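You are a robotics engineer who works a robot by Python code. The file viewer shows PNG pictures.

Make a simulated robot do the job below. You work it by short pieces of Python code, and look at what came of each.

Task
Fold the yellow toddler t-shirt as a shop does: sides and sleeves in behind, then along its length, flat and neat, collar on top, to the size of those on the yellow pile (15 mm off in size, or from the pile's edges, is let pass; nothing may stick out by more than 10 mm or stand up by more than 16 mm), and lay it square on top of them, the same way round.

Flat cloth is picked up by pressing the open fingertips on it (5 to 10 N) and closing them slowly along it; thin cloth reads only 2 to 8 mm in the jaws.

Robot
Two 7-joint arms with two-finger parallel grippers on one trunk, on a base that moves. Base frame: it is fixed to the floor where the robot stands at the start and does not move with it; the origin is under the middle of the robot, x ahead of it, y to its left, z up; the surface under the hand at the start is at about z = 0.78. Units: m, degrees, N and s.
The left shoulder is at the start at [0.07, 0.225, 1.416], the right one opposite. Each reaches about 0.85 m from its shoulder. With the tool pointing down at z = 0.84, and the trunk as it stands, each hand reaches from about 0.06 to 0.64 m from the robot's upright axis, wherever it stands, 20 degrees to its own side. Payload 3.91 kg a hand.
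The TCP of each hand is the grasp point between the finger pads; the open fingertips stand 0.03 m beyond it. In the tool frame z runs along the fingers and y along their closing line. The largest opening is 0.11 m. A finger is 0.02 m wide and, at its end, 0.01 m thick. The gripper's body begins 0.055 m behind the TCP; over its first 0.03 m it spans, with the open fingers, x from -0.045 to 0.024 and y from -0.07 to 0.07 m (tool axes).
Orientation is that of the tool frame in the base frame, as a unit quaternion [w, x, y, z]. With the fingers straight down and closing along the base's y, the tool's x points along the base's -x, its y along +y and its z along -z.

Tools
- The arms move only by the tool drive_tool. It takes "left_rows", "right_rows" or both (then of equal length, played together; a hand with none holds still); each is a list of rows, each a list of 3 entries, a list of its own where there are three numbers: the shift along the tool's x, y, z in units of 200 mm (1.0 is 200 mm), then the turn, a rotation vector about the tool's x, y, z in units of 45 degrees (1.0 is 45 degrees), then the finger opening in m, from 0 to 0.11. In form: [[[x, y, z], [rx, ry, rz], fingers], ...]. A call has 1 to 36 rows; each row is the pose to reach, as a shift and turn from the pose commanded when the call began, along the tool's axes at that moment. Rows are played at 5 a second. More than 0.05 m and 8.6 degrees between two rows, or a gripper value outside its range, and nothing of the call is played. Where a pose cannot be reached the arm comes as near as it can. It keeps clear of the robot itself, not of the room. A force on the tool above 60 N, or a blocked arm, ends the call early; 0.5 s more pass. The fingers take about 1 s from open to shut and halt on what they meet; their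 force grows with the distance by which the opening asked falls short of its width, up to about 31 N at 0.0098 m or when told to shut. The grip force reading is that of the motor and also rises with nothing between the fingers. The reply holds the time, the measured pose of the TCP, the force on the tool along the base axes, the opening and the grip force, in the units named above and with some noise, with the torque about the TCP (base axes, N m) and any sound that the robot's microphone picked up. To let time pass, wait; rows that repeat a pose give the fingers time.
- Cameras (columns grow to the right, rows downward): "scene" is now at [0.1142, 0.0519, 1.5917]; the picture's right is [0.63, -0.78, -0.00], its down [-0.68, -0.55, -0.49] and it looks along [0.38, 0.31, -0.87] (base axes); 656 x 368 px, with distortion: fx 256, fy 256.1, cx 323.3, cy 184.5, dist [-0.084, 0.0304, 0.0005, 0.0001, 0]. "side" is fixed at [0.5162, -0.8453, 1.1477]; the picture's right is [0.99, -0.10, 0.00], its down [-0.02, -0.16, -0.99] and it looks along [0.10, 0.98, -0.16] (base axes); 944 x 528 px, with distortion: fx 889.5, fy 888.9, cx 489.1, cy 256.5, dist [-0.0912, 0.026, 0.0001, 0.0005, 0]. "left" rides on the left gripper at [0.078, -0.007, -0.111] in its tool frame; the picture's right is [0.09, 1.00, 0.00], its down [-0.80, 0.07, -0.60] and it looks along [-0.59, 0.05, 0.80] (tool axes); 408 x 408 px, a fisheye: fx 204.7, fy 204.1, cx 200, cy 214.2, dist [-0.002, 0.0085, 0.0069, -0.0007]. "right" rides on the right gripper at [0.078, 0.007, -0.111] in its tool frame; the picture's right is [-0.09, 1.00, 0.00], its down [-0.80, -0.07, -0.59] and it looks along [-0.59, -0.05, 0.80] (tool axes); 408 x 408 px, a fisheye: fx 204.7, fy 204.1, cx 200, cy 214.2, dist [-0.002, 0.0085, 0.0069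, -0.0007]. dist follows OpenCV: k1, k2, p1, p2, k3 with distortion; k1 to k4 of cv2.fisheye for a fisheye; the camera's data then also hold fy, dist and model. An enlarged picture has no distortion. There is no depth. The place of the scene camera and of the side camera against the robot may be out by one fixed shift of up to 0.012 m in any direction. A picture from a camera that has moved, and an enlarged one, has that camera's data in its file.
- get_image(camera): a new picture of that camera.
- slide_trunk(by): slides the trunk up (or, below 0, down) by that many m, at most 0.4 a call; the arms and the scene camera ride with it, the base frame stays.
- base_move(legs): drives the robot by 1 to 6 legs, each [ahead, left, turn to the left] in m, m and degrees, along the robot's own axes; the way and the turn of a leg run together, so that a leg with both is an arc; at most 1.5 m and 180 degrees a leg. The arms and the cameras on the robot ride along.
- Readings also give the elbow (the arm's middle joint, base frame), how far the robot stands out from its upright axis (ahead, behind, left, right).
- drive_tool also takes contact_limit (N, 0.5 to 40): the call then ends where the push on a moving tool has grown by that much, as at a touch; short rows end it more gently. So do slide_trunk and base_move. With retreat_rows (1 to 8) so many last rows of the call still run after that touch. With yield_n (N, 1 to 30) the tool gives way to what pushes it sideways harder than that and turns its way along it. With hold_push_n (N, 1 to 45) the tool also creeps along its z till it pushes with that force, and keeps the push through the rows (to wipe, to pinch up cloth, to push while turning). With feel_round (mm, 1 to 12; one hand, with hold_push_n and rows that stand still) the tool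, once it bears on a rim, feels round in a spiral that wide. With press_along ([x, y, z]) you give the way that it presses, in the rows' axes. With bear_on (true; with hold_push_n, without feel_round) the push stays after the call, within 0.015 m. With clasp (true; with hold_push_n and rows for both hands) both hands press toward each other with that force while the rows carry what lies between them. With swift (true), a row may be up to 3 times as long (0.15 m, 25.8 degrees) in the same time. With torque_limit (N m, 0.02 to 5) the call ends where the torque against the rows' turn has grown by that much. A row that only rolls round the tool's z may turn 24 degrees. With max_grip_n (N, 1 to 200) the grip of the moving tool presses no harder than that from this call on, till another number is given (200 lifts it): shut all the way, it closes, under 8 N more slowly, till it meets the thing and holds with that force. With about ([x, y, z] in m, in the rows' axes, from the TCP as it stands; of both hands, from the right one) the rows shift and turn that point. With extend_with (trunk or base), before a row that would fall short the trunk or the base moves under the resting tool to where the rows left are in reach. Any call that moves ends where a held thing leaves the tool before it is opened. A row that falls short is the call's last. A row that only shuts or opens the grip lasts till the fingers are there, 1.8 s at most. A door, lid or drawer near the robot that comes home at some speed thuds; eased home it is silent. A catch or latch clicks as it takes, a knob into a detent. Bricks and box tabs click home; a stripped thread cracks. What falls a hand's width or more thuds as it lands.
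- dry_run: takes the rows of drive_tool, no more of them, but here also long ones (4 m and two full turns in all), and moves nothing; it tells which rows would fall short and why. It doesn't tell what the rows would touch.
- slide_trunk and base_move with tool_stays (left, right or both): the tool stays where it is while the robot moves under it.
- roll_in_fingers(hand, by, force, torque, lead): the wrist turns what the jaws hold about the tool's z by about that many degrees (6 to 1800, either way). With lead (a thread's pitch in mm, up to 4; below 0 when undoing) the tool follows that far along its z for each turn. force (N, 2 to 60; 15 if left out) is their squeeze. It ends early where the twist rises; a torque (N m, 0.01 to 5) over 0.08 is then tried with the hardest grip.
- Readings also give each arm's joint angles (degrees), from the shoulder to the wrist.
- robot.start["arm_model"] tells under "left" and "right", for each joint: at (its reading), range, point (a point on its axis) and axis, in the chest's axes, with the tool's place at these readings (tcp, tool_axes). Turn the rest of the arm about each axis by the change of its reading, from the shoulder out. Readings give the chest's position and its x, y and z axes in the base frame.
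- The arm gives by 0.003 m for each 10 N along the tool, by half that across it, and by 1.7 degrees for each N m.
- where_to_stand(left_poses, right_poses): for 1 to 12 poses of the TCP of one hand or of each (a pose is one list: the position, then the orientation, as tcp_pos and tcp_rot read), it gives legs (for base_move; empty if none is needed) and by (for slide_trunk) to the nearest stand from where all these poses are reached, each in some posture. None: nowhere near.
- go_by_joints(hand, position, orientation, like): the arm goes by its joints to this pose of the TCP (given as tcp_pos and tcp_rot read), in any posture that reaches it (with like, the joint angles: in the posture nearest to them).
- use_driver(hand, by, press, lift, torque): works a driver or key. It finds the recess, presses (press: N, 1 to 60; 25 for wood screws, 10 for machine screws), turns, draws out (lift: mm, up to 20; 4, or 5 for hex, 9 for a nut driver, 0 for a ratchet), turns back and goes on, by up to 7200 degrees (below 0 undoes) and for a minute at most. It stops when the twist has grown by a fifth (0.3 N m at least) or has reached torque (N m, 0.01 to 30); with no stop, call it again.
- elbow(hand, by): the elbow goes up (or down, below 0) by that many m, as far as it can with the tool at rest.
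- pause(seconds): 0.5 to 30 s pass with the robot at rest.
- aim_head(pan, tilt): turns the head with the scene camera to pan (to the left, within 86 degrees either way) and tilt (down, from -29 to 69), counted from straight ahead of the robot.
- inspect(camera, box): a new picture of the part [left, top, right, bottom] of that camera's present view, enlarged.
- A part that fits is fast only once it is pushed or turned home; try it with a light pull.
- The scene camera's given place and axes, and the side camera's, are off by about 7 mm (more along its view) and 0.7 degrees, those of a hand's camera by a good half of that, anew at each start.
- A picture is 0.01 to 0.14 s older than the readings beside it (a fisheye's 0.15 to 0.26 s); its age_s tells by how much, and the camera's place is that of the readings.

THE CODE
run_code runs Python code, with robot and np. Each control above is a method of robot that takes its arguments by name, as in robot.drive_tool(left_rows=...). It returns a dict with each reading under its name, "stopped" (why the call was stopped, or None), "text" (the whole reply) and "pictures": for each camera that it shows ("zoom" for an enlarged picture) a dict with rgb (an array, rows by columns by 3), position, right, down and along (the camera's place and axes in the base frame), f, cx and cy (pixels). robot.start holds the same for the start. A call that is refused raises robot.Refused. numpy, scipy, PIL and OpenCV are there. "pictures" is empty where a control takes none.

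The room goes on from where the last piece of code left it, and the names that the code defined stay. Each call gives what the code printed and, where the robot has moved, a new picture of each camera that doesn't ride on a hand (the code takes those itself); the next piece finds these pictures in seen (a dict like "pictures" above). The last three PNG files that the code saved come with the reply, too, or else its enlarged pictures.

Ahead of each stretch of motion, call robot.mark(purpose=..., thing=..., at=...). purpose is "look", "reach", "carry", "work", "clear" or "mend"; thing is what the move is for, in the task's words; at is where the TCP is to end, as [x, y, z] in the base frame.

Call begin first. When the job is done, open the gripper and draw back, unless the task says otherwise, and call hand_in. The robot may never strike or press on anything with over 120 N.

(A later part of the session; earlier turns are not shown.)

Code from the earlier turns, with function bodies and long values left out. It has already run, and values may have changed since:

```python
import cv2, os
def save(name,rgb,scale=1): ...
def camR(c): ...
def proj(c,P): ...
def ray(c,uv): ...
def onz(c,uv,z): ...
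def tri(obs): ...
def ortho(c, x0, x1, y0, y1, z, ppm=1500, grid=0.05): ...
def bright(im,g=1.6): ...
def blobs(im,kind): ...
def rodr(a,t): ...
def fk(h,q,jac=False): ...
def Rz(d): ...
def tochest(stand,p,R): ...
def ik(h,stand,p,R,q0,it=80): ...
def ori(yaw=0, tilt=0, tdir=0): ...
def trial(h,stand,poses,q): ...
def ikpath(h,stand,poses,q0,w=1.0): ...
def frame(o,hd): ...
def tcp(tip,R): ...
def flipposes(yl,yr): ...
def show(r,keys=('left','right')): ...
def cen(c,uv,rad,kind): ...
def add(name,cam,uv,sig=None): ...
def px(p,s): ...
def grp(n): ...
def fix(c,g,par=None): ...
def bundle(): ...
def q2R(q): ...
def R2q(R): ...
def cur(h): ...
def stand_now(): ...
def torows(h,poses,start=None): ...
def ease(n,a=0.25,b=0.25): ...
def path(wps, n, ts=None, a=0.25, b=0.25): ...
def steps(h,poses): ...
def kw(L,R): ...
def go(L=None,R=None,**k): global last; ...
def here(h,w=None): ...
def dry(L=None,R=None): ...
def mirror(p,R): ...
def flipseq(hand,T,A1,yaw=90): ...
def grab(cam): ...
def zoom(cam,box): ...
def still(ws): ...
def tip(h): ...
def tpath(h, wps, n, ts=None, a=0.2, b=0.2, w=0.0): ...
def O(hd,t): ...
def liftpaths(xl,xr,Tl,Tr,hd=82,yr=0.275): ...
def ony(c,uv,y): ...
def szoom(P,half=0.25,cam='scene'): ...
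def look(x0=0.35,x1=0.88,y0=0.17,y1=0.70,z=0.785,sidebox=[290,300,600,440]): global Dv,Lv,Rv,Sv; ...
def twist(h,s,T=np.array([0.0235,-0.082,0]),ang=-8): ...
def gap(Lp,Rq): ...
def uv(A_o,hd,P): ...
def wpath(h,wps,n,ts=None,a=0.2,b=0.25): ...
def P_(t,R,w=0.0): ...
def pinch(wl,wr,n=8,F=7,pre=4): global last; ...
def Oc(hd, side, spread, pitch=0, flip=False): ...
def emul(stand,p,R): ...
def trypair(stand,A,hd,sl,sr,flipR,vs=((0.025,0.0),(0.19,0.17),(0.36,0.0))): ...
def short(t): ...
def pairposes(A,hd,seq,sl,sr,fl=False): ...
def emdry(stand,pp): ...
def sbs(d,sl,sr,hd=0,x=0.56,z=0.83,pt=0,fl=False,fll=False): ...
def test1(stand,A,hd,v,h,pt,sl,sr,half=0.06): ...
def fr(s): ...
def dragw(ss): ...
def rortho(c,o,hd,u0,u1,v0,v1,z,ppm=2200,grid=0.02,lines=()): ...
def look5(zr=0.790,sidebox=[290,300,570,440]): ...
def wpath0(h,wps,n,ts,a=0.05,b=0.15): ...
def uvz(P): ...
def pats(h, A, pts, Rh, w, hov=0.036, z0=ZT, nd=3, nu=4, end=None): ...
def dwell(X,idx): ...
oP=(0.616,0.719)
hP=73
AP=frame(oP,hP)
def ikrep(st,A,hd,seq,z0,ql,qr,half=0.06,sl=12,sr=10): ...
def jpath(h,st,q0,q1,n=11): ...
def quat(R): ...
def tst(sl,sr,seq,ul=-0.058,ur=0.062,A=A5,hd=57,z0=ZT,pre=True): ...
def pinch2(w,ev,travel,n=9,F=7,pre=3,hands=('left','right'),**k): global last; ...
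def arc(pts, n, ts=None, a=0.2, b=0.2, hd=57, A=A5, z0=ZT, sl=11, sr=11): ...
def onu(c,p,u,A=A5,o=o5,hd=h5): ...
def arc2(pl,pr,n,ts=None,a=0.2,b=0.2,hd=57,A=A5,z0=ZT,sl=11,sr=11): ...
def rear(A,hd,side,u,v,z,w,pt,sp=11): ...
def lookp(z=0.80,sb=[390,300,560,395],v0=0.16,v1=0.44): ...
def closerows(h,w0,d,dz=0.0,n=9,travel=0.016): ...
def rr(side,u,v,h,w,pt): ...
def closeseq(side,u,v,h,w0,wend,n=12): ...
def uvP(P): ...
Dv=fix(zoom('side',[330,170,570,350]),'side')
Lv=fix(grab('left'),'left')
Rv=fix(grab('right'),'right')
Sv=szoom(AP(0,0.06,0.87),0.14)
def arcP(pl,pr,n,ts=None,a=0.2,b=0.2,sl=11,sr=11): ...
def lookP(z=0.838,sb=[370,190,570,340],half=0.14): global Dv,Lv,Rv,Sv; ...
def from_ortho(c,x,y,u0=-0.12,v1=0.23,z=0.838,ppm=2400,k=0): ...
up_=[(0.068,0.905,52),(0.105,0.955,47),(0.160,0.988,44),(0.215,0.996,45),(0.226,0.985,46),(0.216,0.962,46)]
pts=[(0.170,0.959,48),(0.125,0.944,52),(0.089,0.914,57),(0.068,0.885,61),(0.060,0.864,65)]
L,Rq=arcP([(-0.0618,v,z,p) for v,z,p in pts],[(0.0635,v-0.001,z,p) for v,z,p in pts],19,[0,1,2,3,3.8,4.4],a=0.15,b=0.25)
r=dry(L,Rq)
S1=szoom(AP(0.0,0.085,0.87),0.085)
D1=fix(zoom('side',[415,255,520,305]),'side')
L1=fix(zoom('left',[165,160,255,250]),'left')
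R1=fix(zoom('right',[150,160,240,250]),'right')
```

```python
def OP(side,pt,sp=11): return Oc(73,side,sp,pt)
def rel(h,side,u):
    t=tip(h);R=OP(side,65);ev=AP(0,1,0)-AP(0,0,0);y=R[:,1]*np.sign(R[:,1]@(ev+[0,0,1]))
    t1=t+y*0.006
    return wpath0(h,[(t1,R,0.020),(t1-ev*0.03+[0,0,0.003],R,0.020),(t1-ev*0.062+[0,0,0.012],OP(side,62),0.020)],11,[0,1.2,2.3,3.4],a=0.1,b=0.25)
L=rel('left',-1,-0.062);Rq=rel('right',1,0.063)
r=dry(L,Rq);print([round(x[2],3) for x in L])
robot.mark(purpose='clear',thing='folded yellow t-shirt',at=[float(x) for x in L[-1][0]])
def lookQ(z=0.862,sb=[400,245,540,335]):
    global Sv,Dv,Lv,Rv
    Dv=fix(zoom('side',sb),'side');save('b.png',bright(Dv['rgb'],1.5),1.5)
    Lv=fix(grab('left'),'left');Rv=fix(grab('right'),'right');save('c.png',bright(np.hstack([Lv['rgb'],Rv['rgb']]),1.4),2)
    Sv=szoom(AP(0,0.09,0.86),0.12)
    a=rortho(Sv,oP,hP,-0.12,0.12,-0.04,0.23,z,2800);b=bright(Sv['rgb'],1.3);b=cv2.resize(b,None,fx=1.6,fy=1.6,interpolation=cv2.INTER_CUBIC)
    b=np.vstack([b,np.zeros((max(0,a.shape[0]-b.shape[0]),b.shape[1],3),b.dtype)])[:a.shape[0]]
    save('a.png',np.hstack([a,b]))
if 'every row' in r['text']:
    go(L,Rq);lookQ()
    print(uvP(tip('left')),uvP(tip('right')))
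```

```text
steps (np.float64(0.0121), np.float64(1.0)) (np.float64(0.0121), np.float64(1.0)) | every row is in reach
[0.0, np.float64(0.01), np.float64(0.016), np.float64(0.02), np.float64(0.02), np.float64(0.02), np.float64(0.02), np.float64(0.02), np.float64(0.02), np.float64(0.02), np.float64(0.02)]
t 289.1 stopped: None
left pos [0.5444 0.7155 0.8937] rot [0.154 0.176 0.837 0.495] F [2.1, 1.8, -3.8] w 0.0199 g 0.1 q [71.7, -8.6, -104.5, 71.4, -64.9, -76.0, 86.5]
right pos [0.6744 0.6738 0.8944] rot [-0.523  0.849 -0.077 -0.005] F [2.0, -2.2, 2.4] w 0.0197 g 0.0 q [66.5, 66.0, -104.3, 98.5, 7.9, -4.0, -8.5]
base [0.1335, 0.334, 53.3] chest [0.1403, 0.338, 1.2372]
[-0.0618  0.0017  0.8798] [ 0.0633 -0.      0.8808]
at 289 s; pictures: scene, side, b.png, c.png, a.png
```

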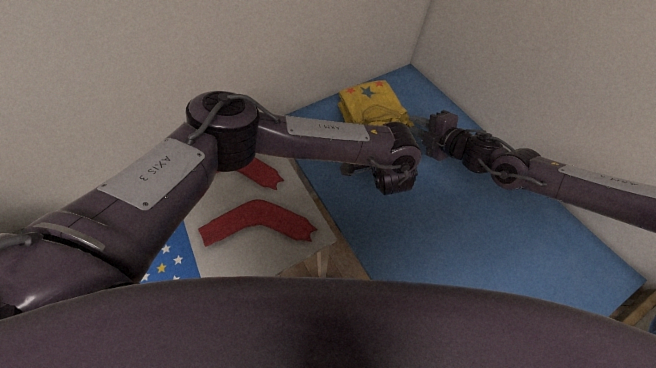

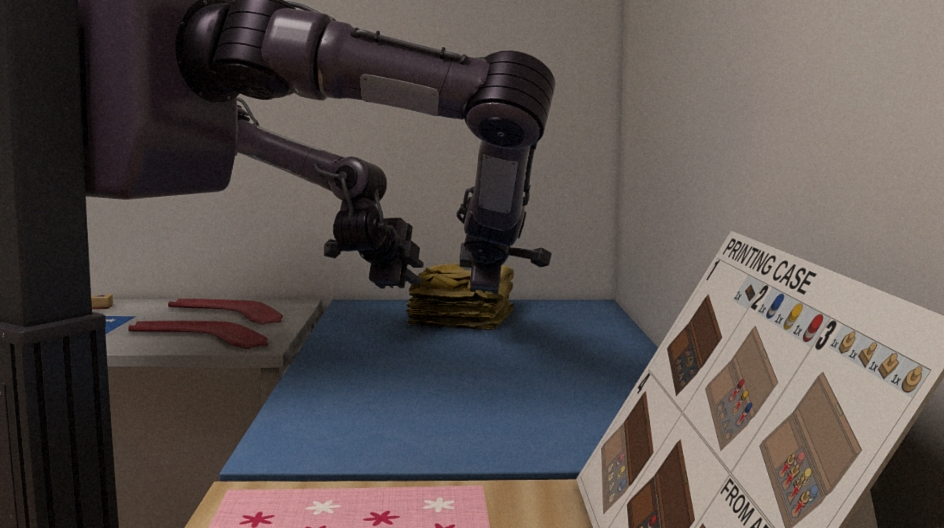

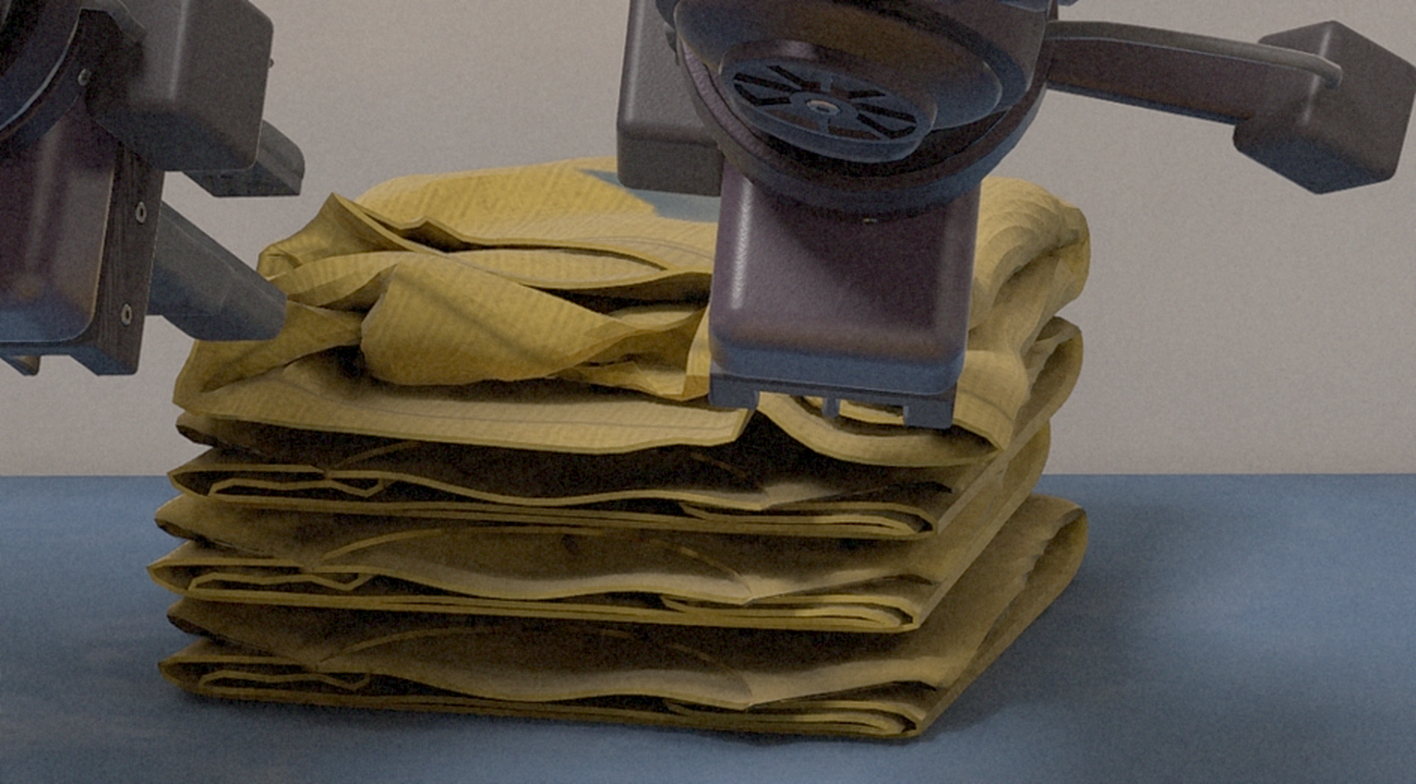

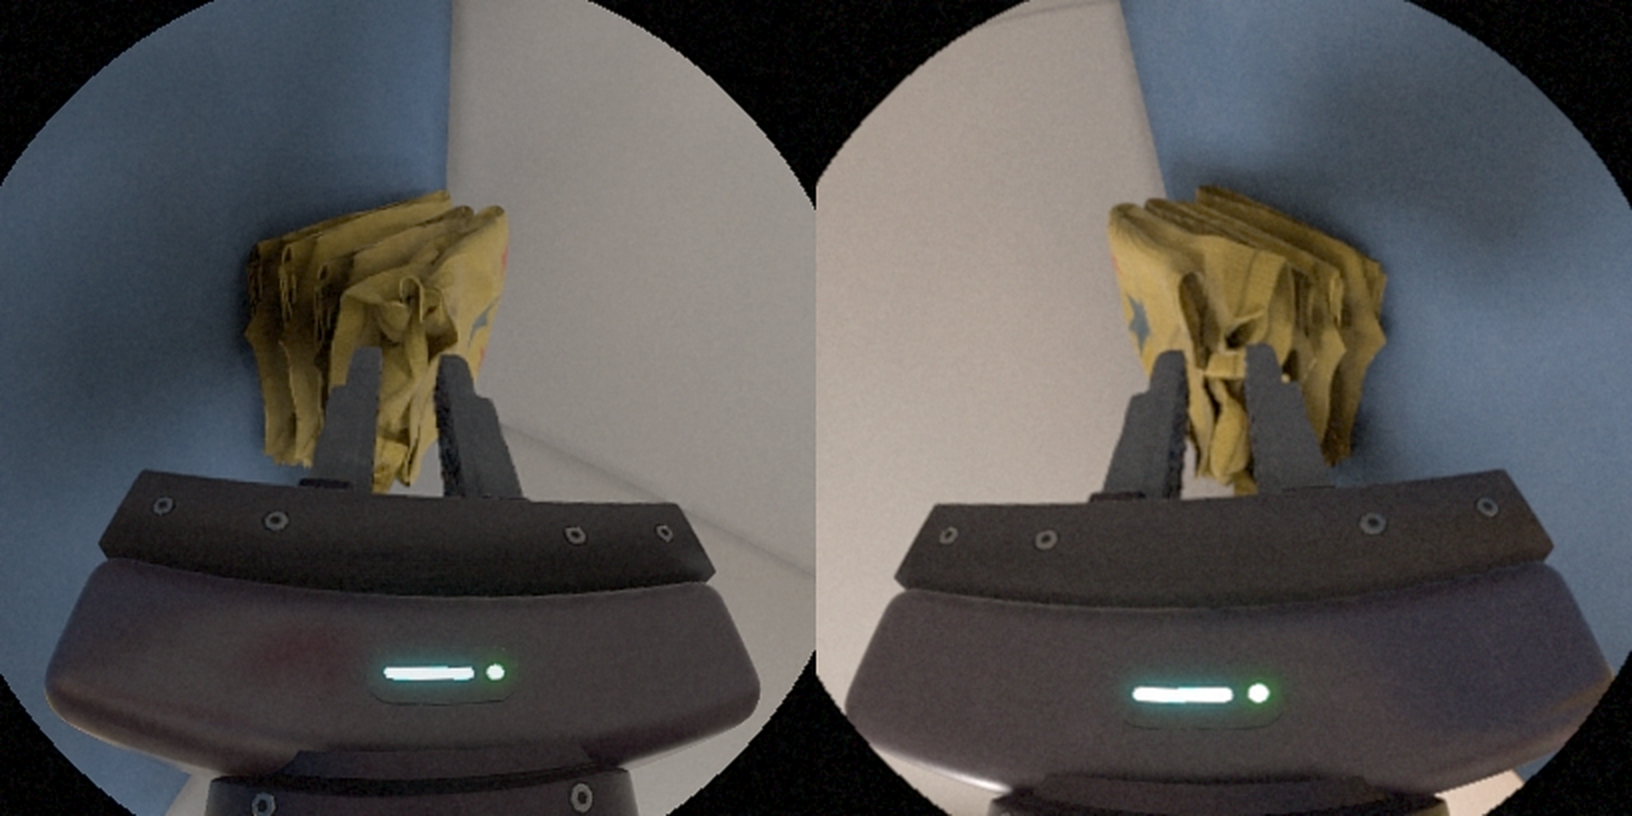

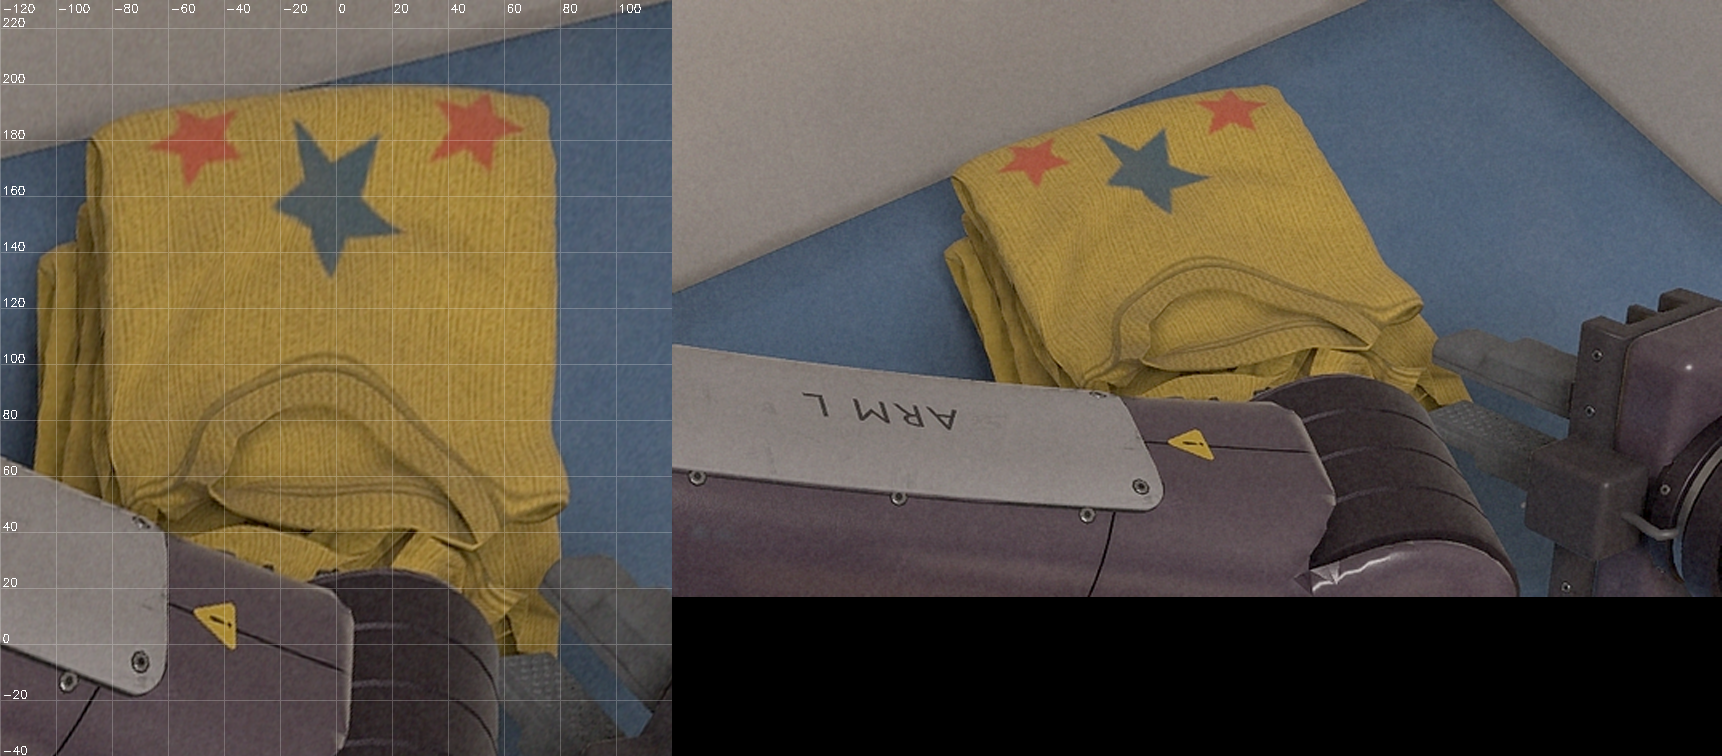

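```python
L1=fix(zoom('left',[145,110,255,250]),'left');R1=fix(zoom('right',[145,110,255,250]),'right')
def rot_up(c):
    return c
save('c.png',bright(np.hstack([np.rot90(L1['rgb'],1),np.rot90(R1['rgb'],-1)]),1.8),2.1)
D1=fix(zoom('side',[402,258,472,300]),'side');save('b.png',bright(D1['rgb'],1.6),1.6)
S1=szoom(AP(0.0,0.05,0.865),0.07);save('a.png',bright(S1['rgb'],1.35),2.2)
print(L1['rgb'].shape)
```

```text
(408, 408, 3)
at 289 s; pictures: c.png, b.png, a.png
```

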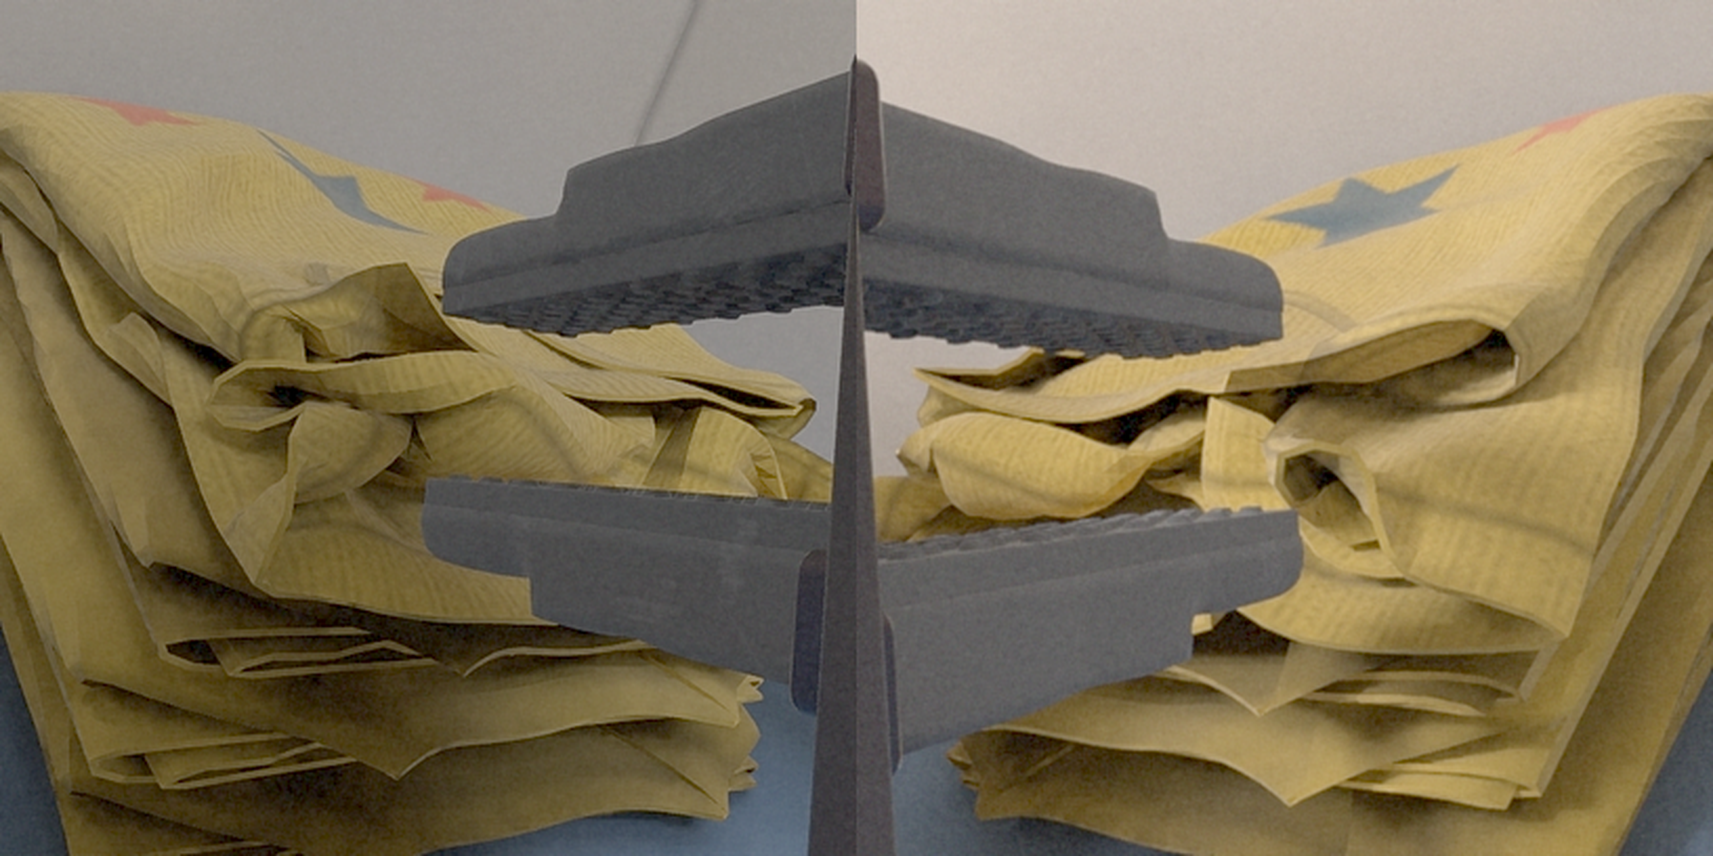

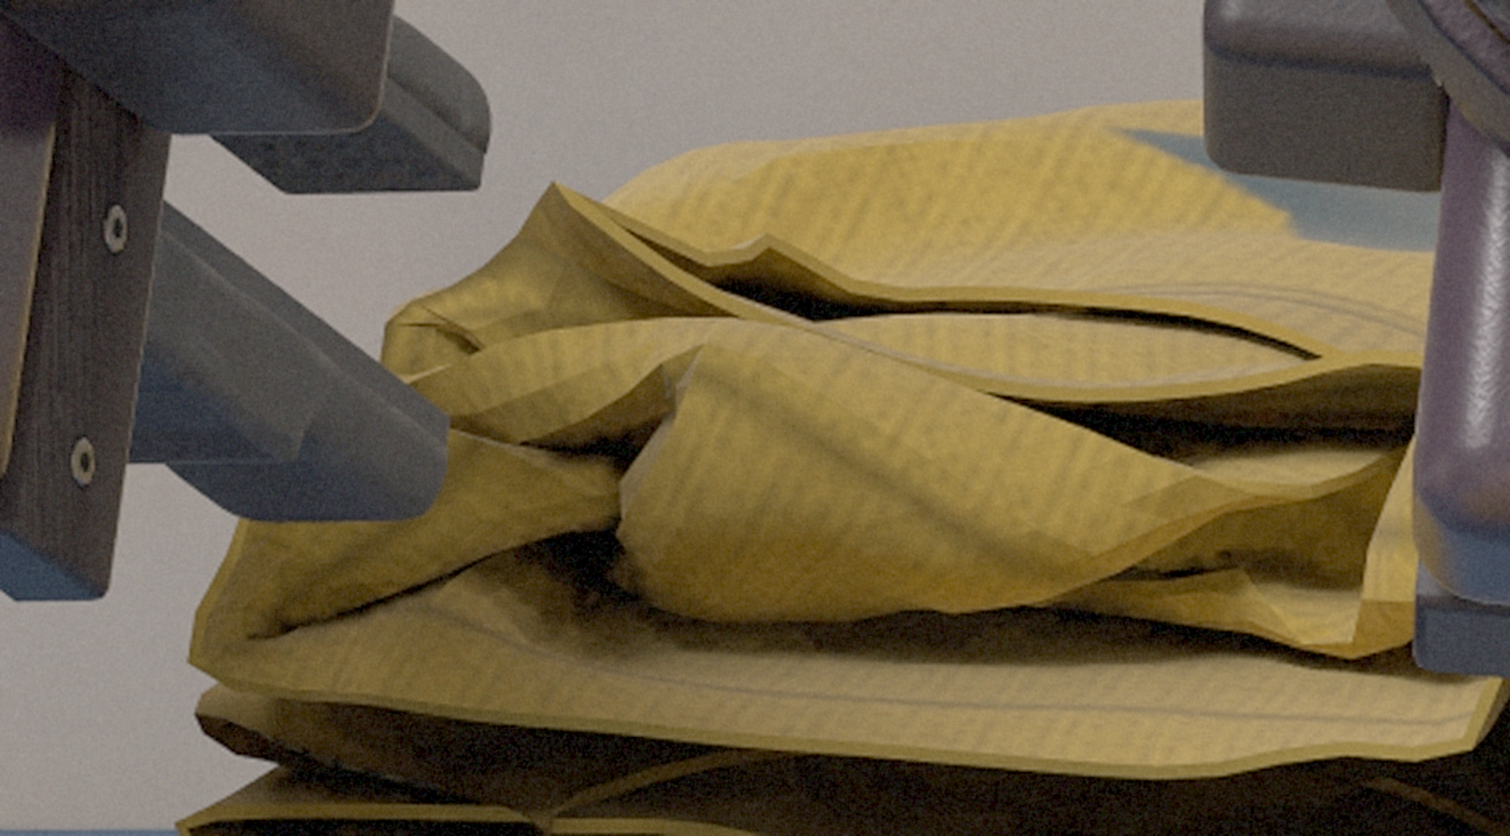

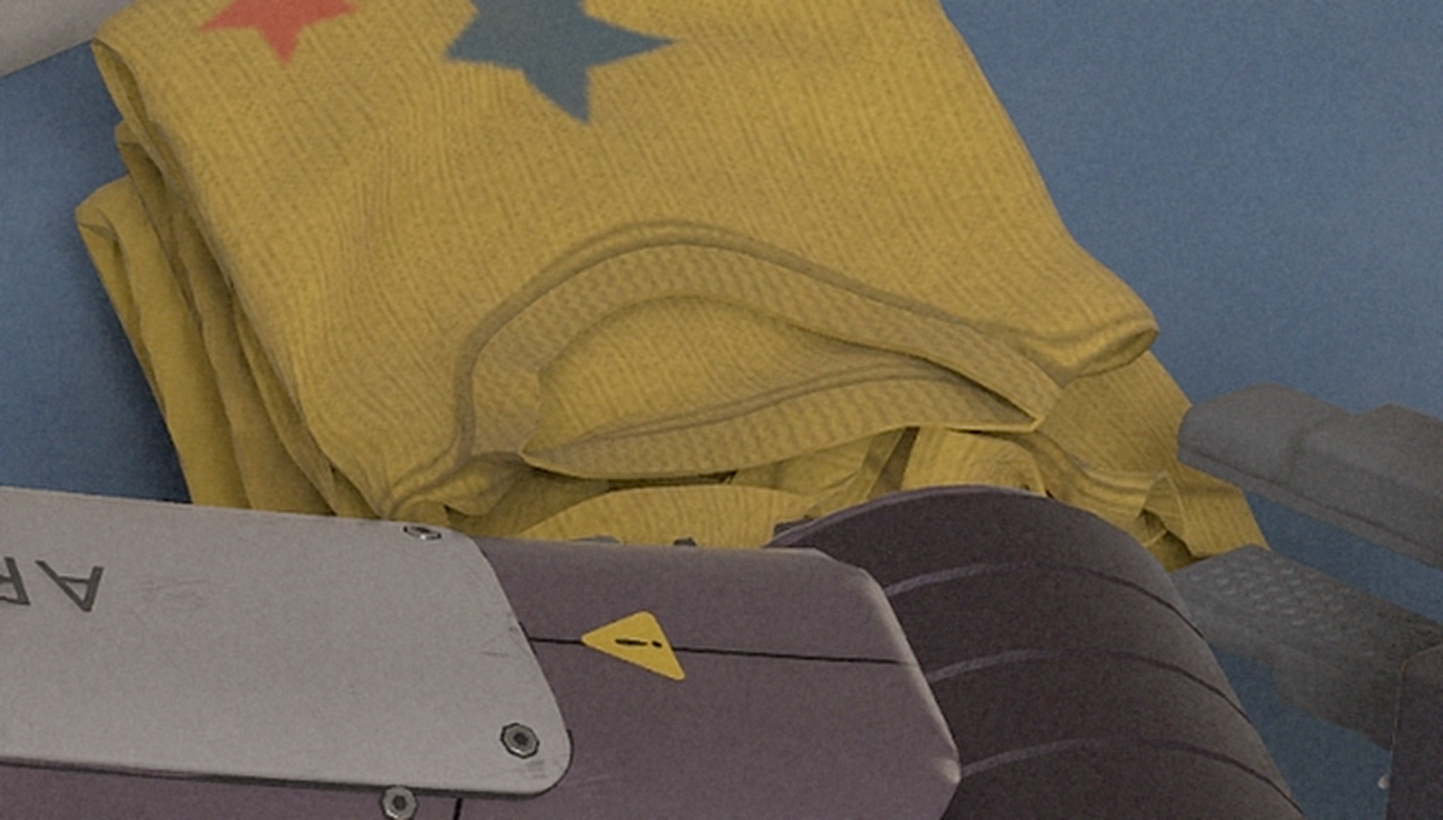

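```python
def Lr(x,y,s=2.1,c=None):
    a,b=px((x,y),s);return (c or L1,(407-b,a))
def Rr_(x,y,s=2.1,c=None):
    a,b=px((x-round(408*s),y),s);return (c or R1,(b,407-a))
def T(nm,*obs):
    P,res=tri(list(obs));print(nm,uvP(P),np.round(res,4));return P
T('tipN',Lr(408,263),(D1,px((555,182),1.6)),(S1,px((522,453),2.2)),Rr_(917,368))
T('shN',Lr(262,312),(D1,px((392,322),1.6)),(S1,px((385,508),2.2)))
T('tipF',Rr_(1228,372),(S1,px((1032,430),2.2)),Lr(808,400))
T('shF',Rr_(1500,325),(S1,px((1158,328),2.2)))
T('shF low',Rr_(1520,385),(S1,px((1145,352),2.2)))
T('crumple top',Lr(440,353),(D1,px((720,318),1.6)),(S1,px((600,490),2.2)))
T('crumple knot',Lr(415,415),(D1,px((700,347),1.6)))
T('crumple left',Lr(215,385),(D1,px((410,380),1.6)))
T('hemN corner',Lr(262,592),(D1,px((192,660),1.6)))
T('hemF corner',Rr_(1565,638),(Dv,px((1003,450),1.5)))
T('hemF curl',Rr_(1335,445),(S1,px((1165,475),2.2)))
T('far flap top',Rr_(1212,398),(S1,px((920,432),2.2)),Lr(702,408))
T('pile tipN',Lr(465,675),(D1,px((550,822),1.6)))
T('pile tipF',Rr_(1258,713),(Dv,px((765,507),1.5)))
```

```text
tipN [-0.0555  0.0397  0.8856] [0.0005 0.0019 0.0019 0.0021]
shN [-0.0753  0.0441  0.8717] [0.0013 0.0017 0.0029]
tipF [0.0421 0.025  0.8779] [0.002  0.0034 0.0022]
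shF [0.0782 0.0452 0.8704] [0.0014 0.0014]
shF low [0.0786 0.0463 0.8611] [0.0002 0.0002]
crumple top [-0.0414  0.0369  0.8734] [0.003  0.002  0.0026]
crumple knot [-0.0444  0.037   0.8668] [0.0059 0.0059]
crumple left [-0.0747  0.0474  0.8621] [0.0047 0.0047]
hemN corner [-0.082   0.0054  0.8474] [0.0004 0.0004]
hemF corner [0.0924 0.0085 0.8435] [0.0011 0.0011]
hemF curl [0.0655 0.0143 0.8679] [0.0017 0.0017]
far flap top [0.0266 0.0374 0.8684] [0.0016 0.0025 0.0012]
pile tipN [-0.0469 -0.001   0.8353] [0.0003 0.0003]
pile tipF [0.0441 0.0015 0.8312] [0.0007 0.0007]
at 289 s; pictures: none, as the robot has not moved
```

```python
def ax(R): return R[:,2]
Rl=OP(-1,46,12);Rr=OP(1,58,12)
cl=AP(-0.062,0.051,0.870);cr=AP(0.058,0.054,0.8735)
L=wpath('left',[(cl-0.034*ax(Rl),Rl,0.025),(cl,Rl,0.025)],11,[0,1.1,2.1])
Rq=wpath('right',[(cr-0.036*ax(Rr),Rr,0.027),(cr,Rr,0.027)],11,[0,1.1,2.1])
r=dry(L,Rq)
robot.mark(purpose='reach',thing='shoulders of the folded t-shirt',at=[float(x) for x in L[-1][0]])
def handz(box=[145,130,255,260],g=1.8):
    global L1,R1
    L1=fix(zoom('left',box),'left');R1=fix(zoom('right',box),'right')
    save('c.png',bright(np.hstack([np.rot90(L1['rgb'],1),np.rot90(R1['rgb'],-1)]),g),2.1)
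if 'every row' in r['text']:
    go(L,Rq);lookQ();handz()
    print(uvP(tip('left')),uvP(tip('right')))
```

```text
steps (np.float64(0.0091), np.float64(3.3)) (np.float64(0.0092), np.float64(1.0)) | every row is in reach
t 291.6 stopped: None
left pos [0.5594 0.7663 0.8909] rot [0.154 0.177 0.899 0.369] F [0.4, 1.3, -1.7] w 0.0259 g 0.1 q [77.1, -1.7, -101.3, 69.7, -56.0, -53.2, 75.2]
right pos [0.6858 0.7277 0.8889] rot [-0.488  0.869 -0.078 -0.02 ] F [3.4, -3.3, 1.8] w 0.0259 g 0.0 q [69.4, 56.4, -101.3, 88.0, -2.3, -2.3, -3.4]
base [0.1335, 0.334, 53.3] chest [0.1404, 0.3388, 1.2373]
[-0.0616  0.0497  0.8705] [0.0579 0.0535 0.8732]
at 292 s; pictures: scene, side, b.png, a.png, c.png
```

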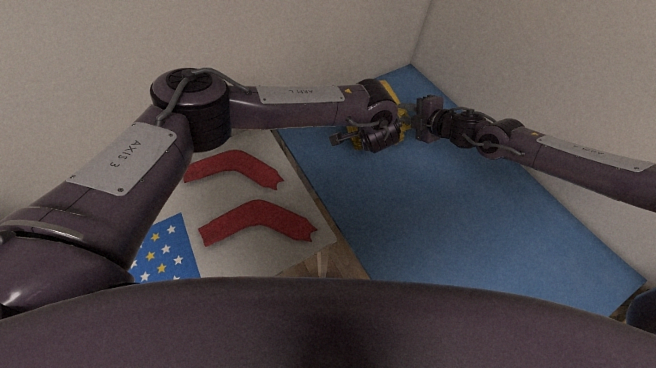

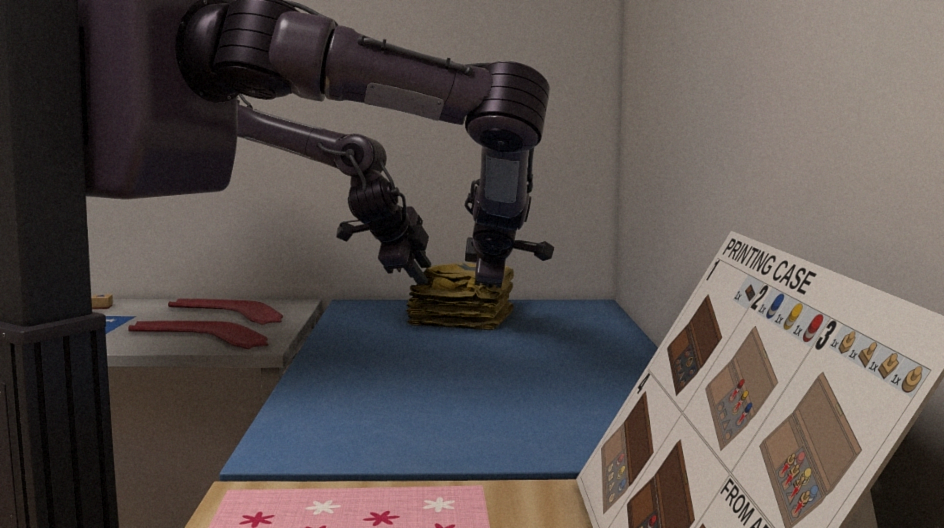

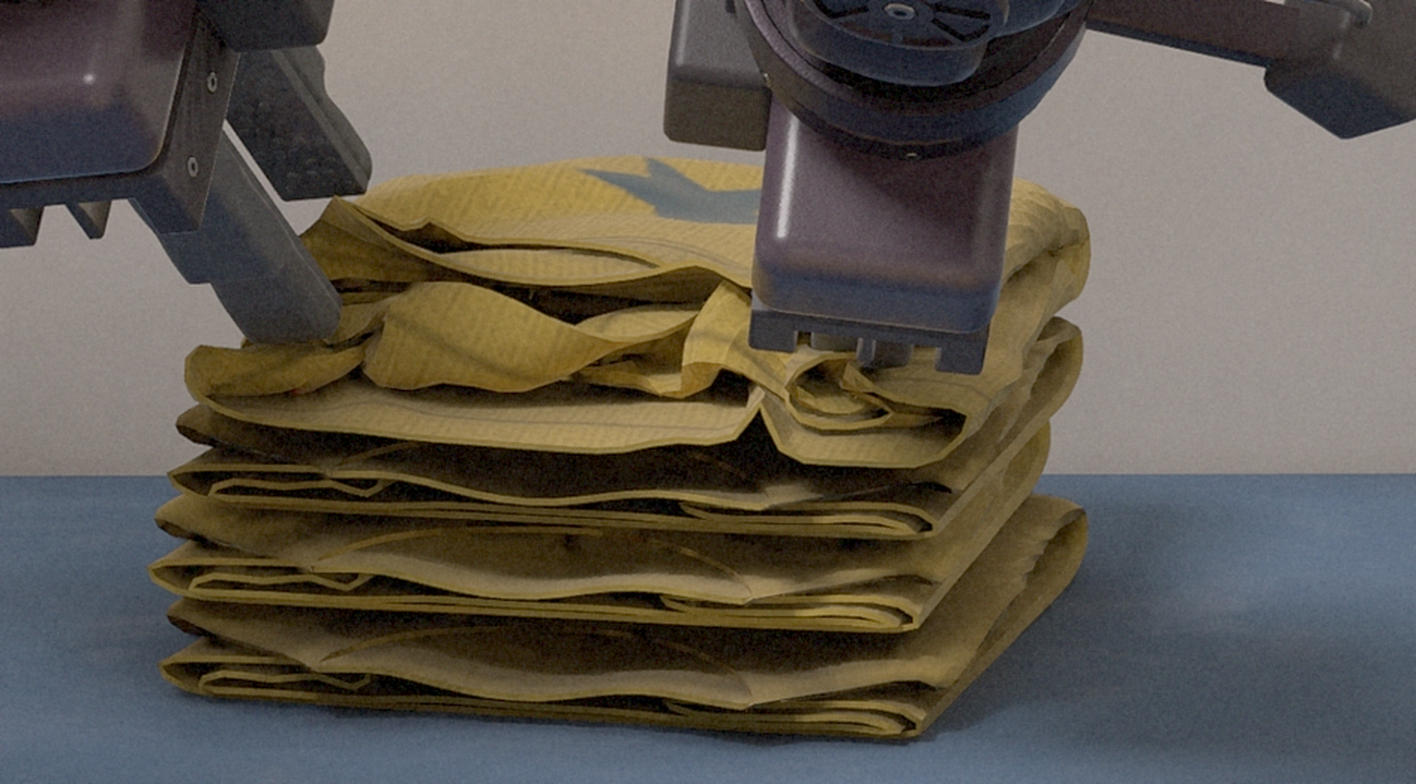

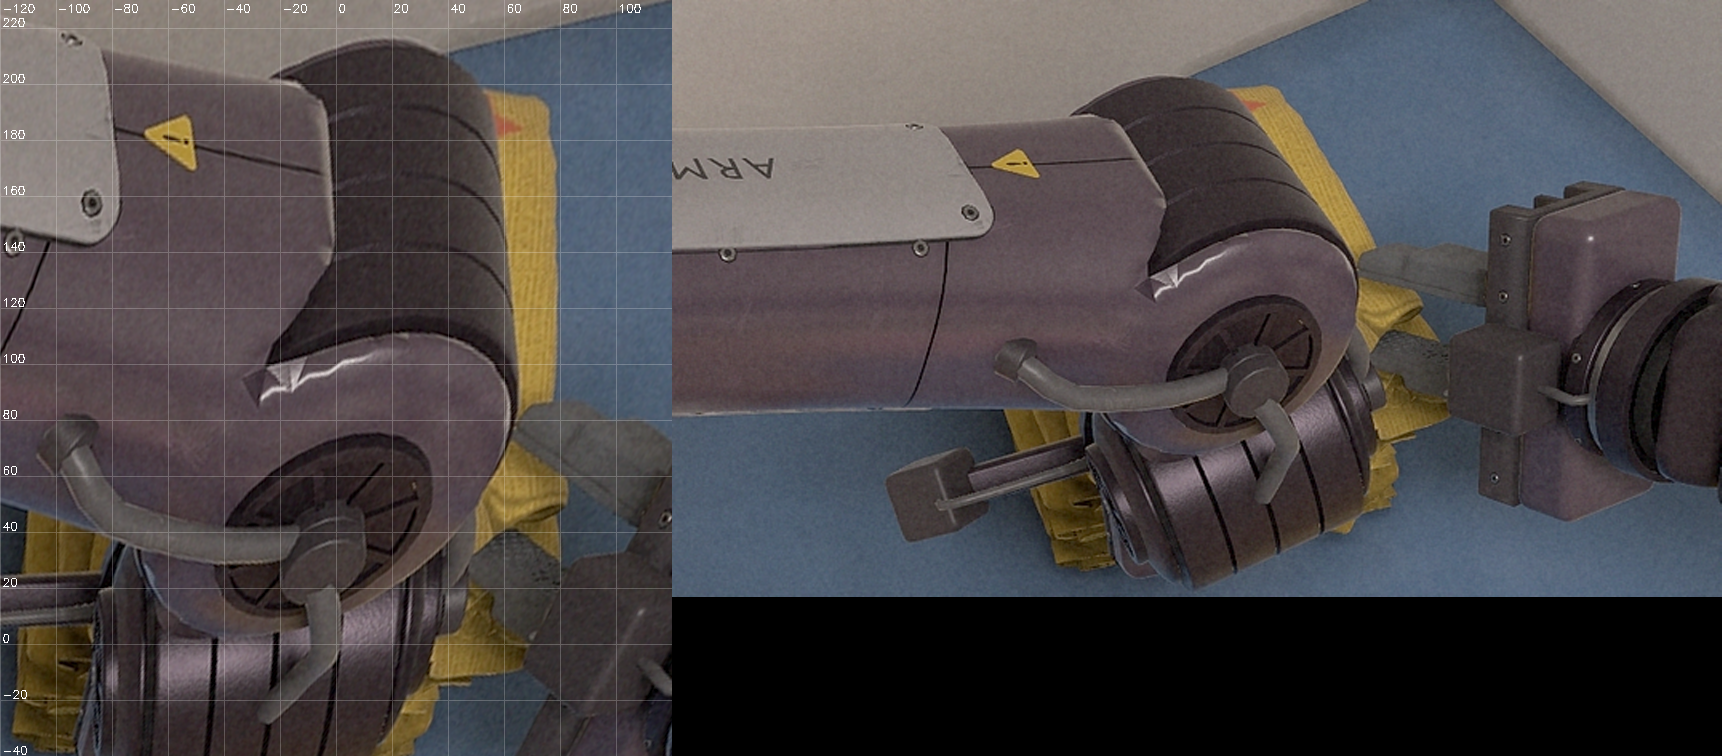

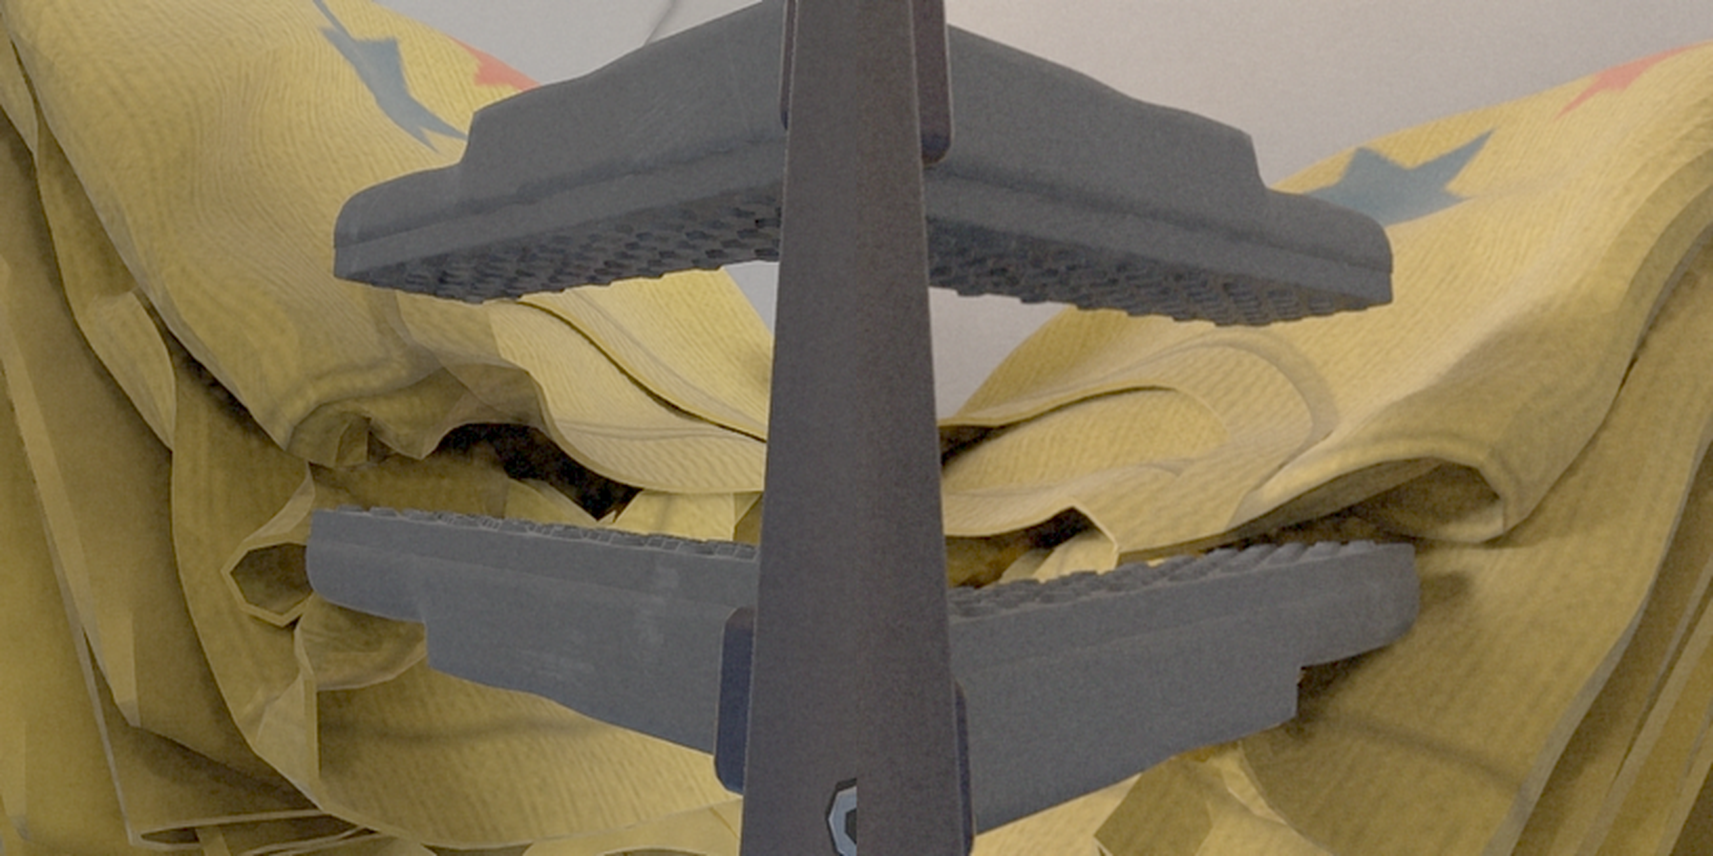

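```python
def closein(h,R,d,w0,n=6):
    t=tip(h);return [(tcp(t+d*min(1,(i+1)/3),R),R,float(w)) for i,w in enumerate(list(np.linspace(w0,0,n+1)[1:])+[0])]
L=closein('left',Rl,0.004*ax(Rl)+[0,0,0.001],0.025);Rq=closein('right',Rr,0.004*ax(Rr),0.025)
robot.mark(purpose='work',thing='shoulders of the folded t-shirt',at=[float(x) for x in L[-1][0]])
go(L,Rq);lookQ();handz()
print(uvP(tip('left')),uvP(tip('right')))
```

```text
t 294.9 stopped: None
left pos [0.5615 0.7694 0.889 ] rot [0.153 0.173 0.899 0.372] F [1.1, 1.1, -1.3] w 0.0024 g 30.6 q [76.8, -2.1, -101.4, 68.4, -55.3, -53.1, 74.7]
right pos [0.6863 0.7313 0.8865] rot [-0.488  0.869 -0.077 -0.019] F [1.6, -2.5, 0.9] w 0.0024 g 31.5 q [69.2, 55.6, -101.2, 87.1, -2.3, -2.2, -3.6]
base [0.1335, 0.334, 53.3] chest [0.1403, 0.3388, 1.2373]
[-0.0607  0.0535  0.8687] [0.0574 0.0571 0.8708]
at 295 s; pictures: scene, side, b.png, a.png, c.png
```

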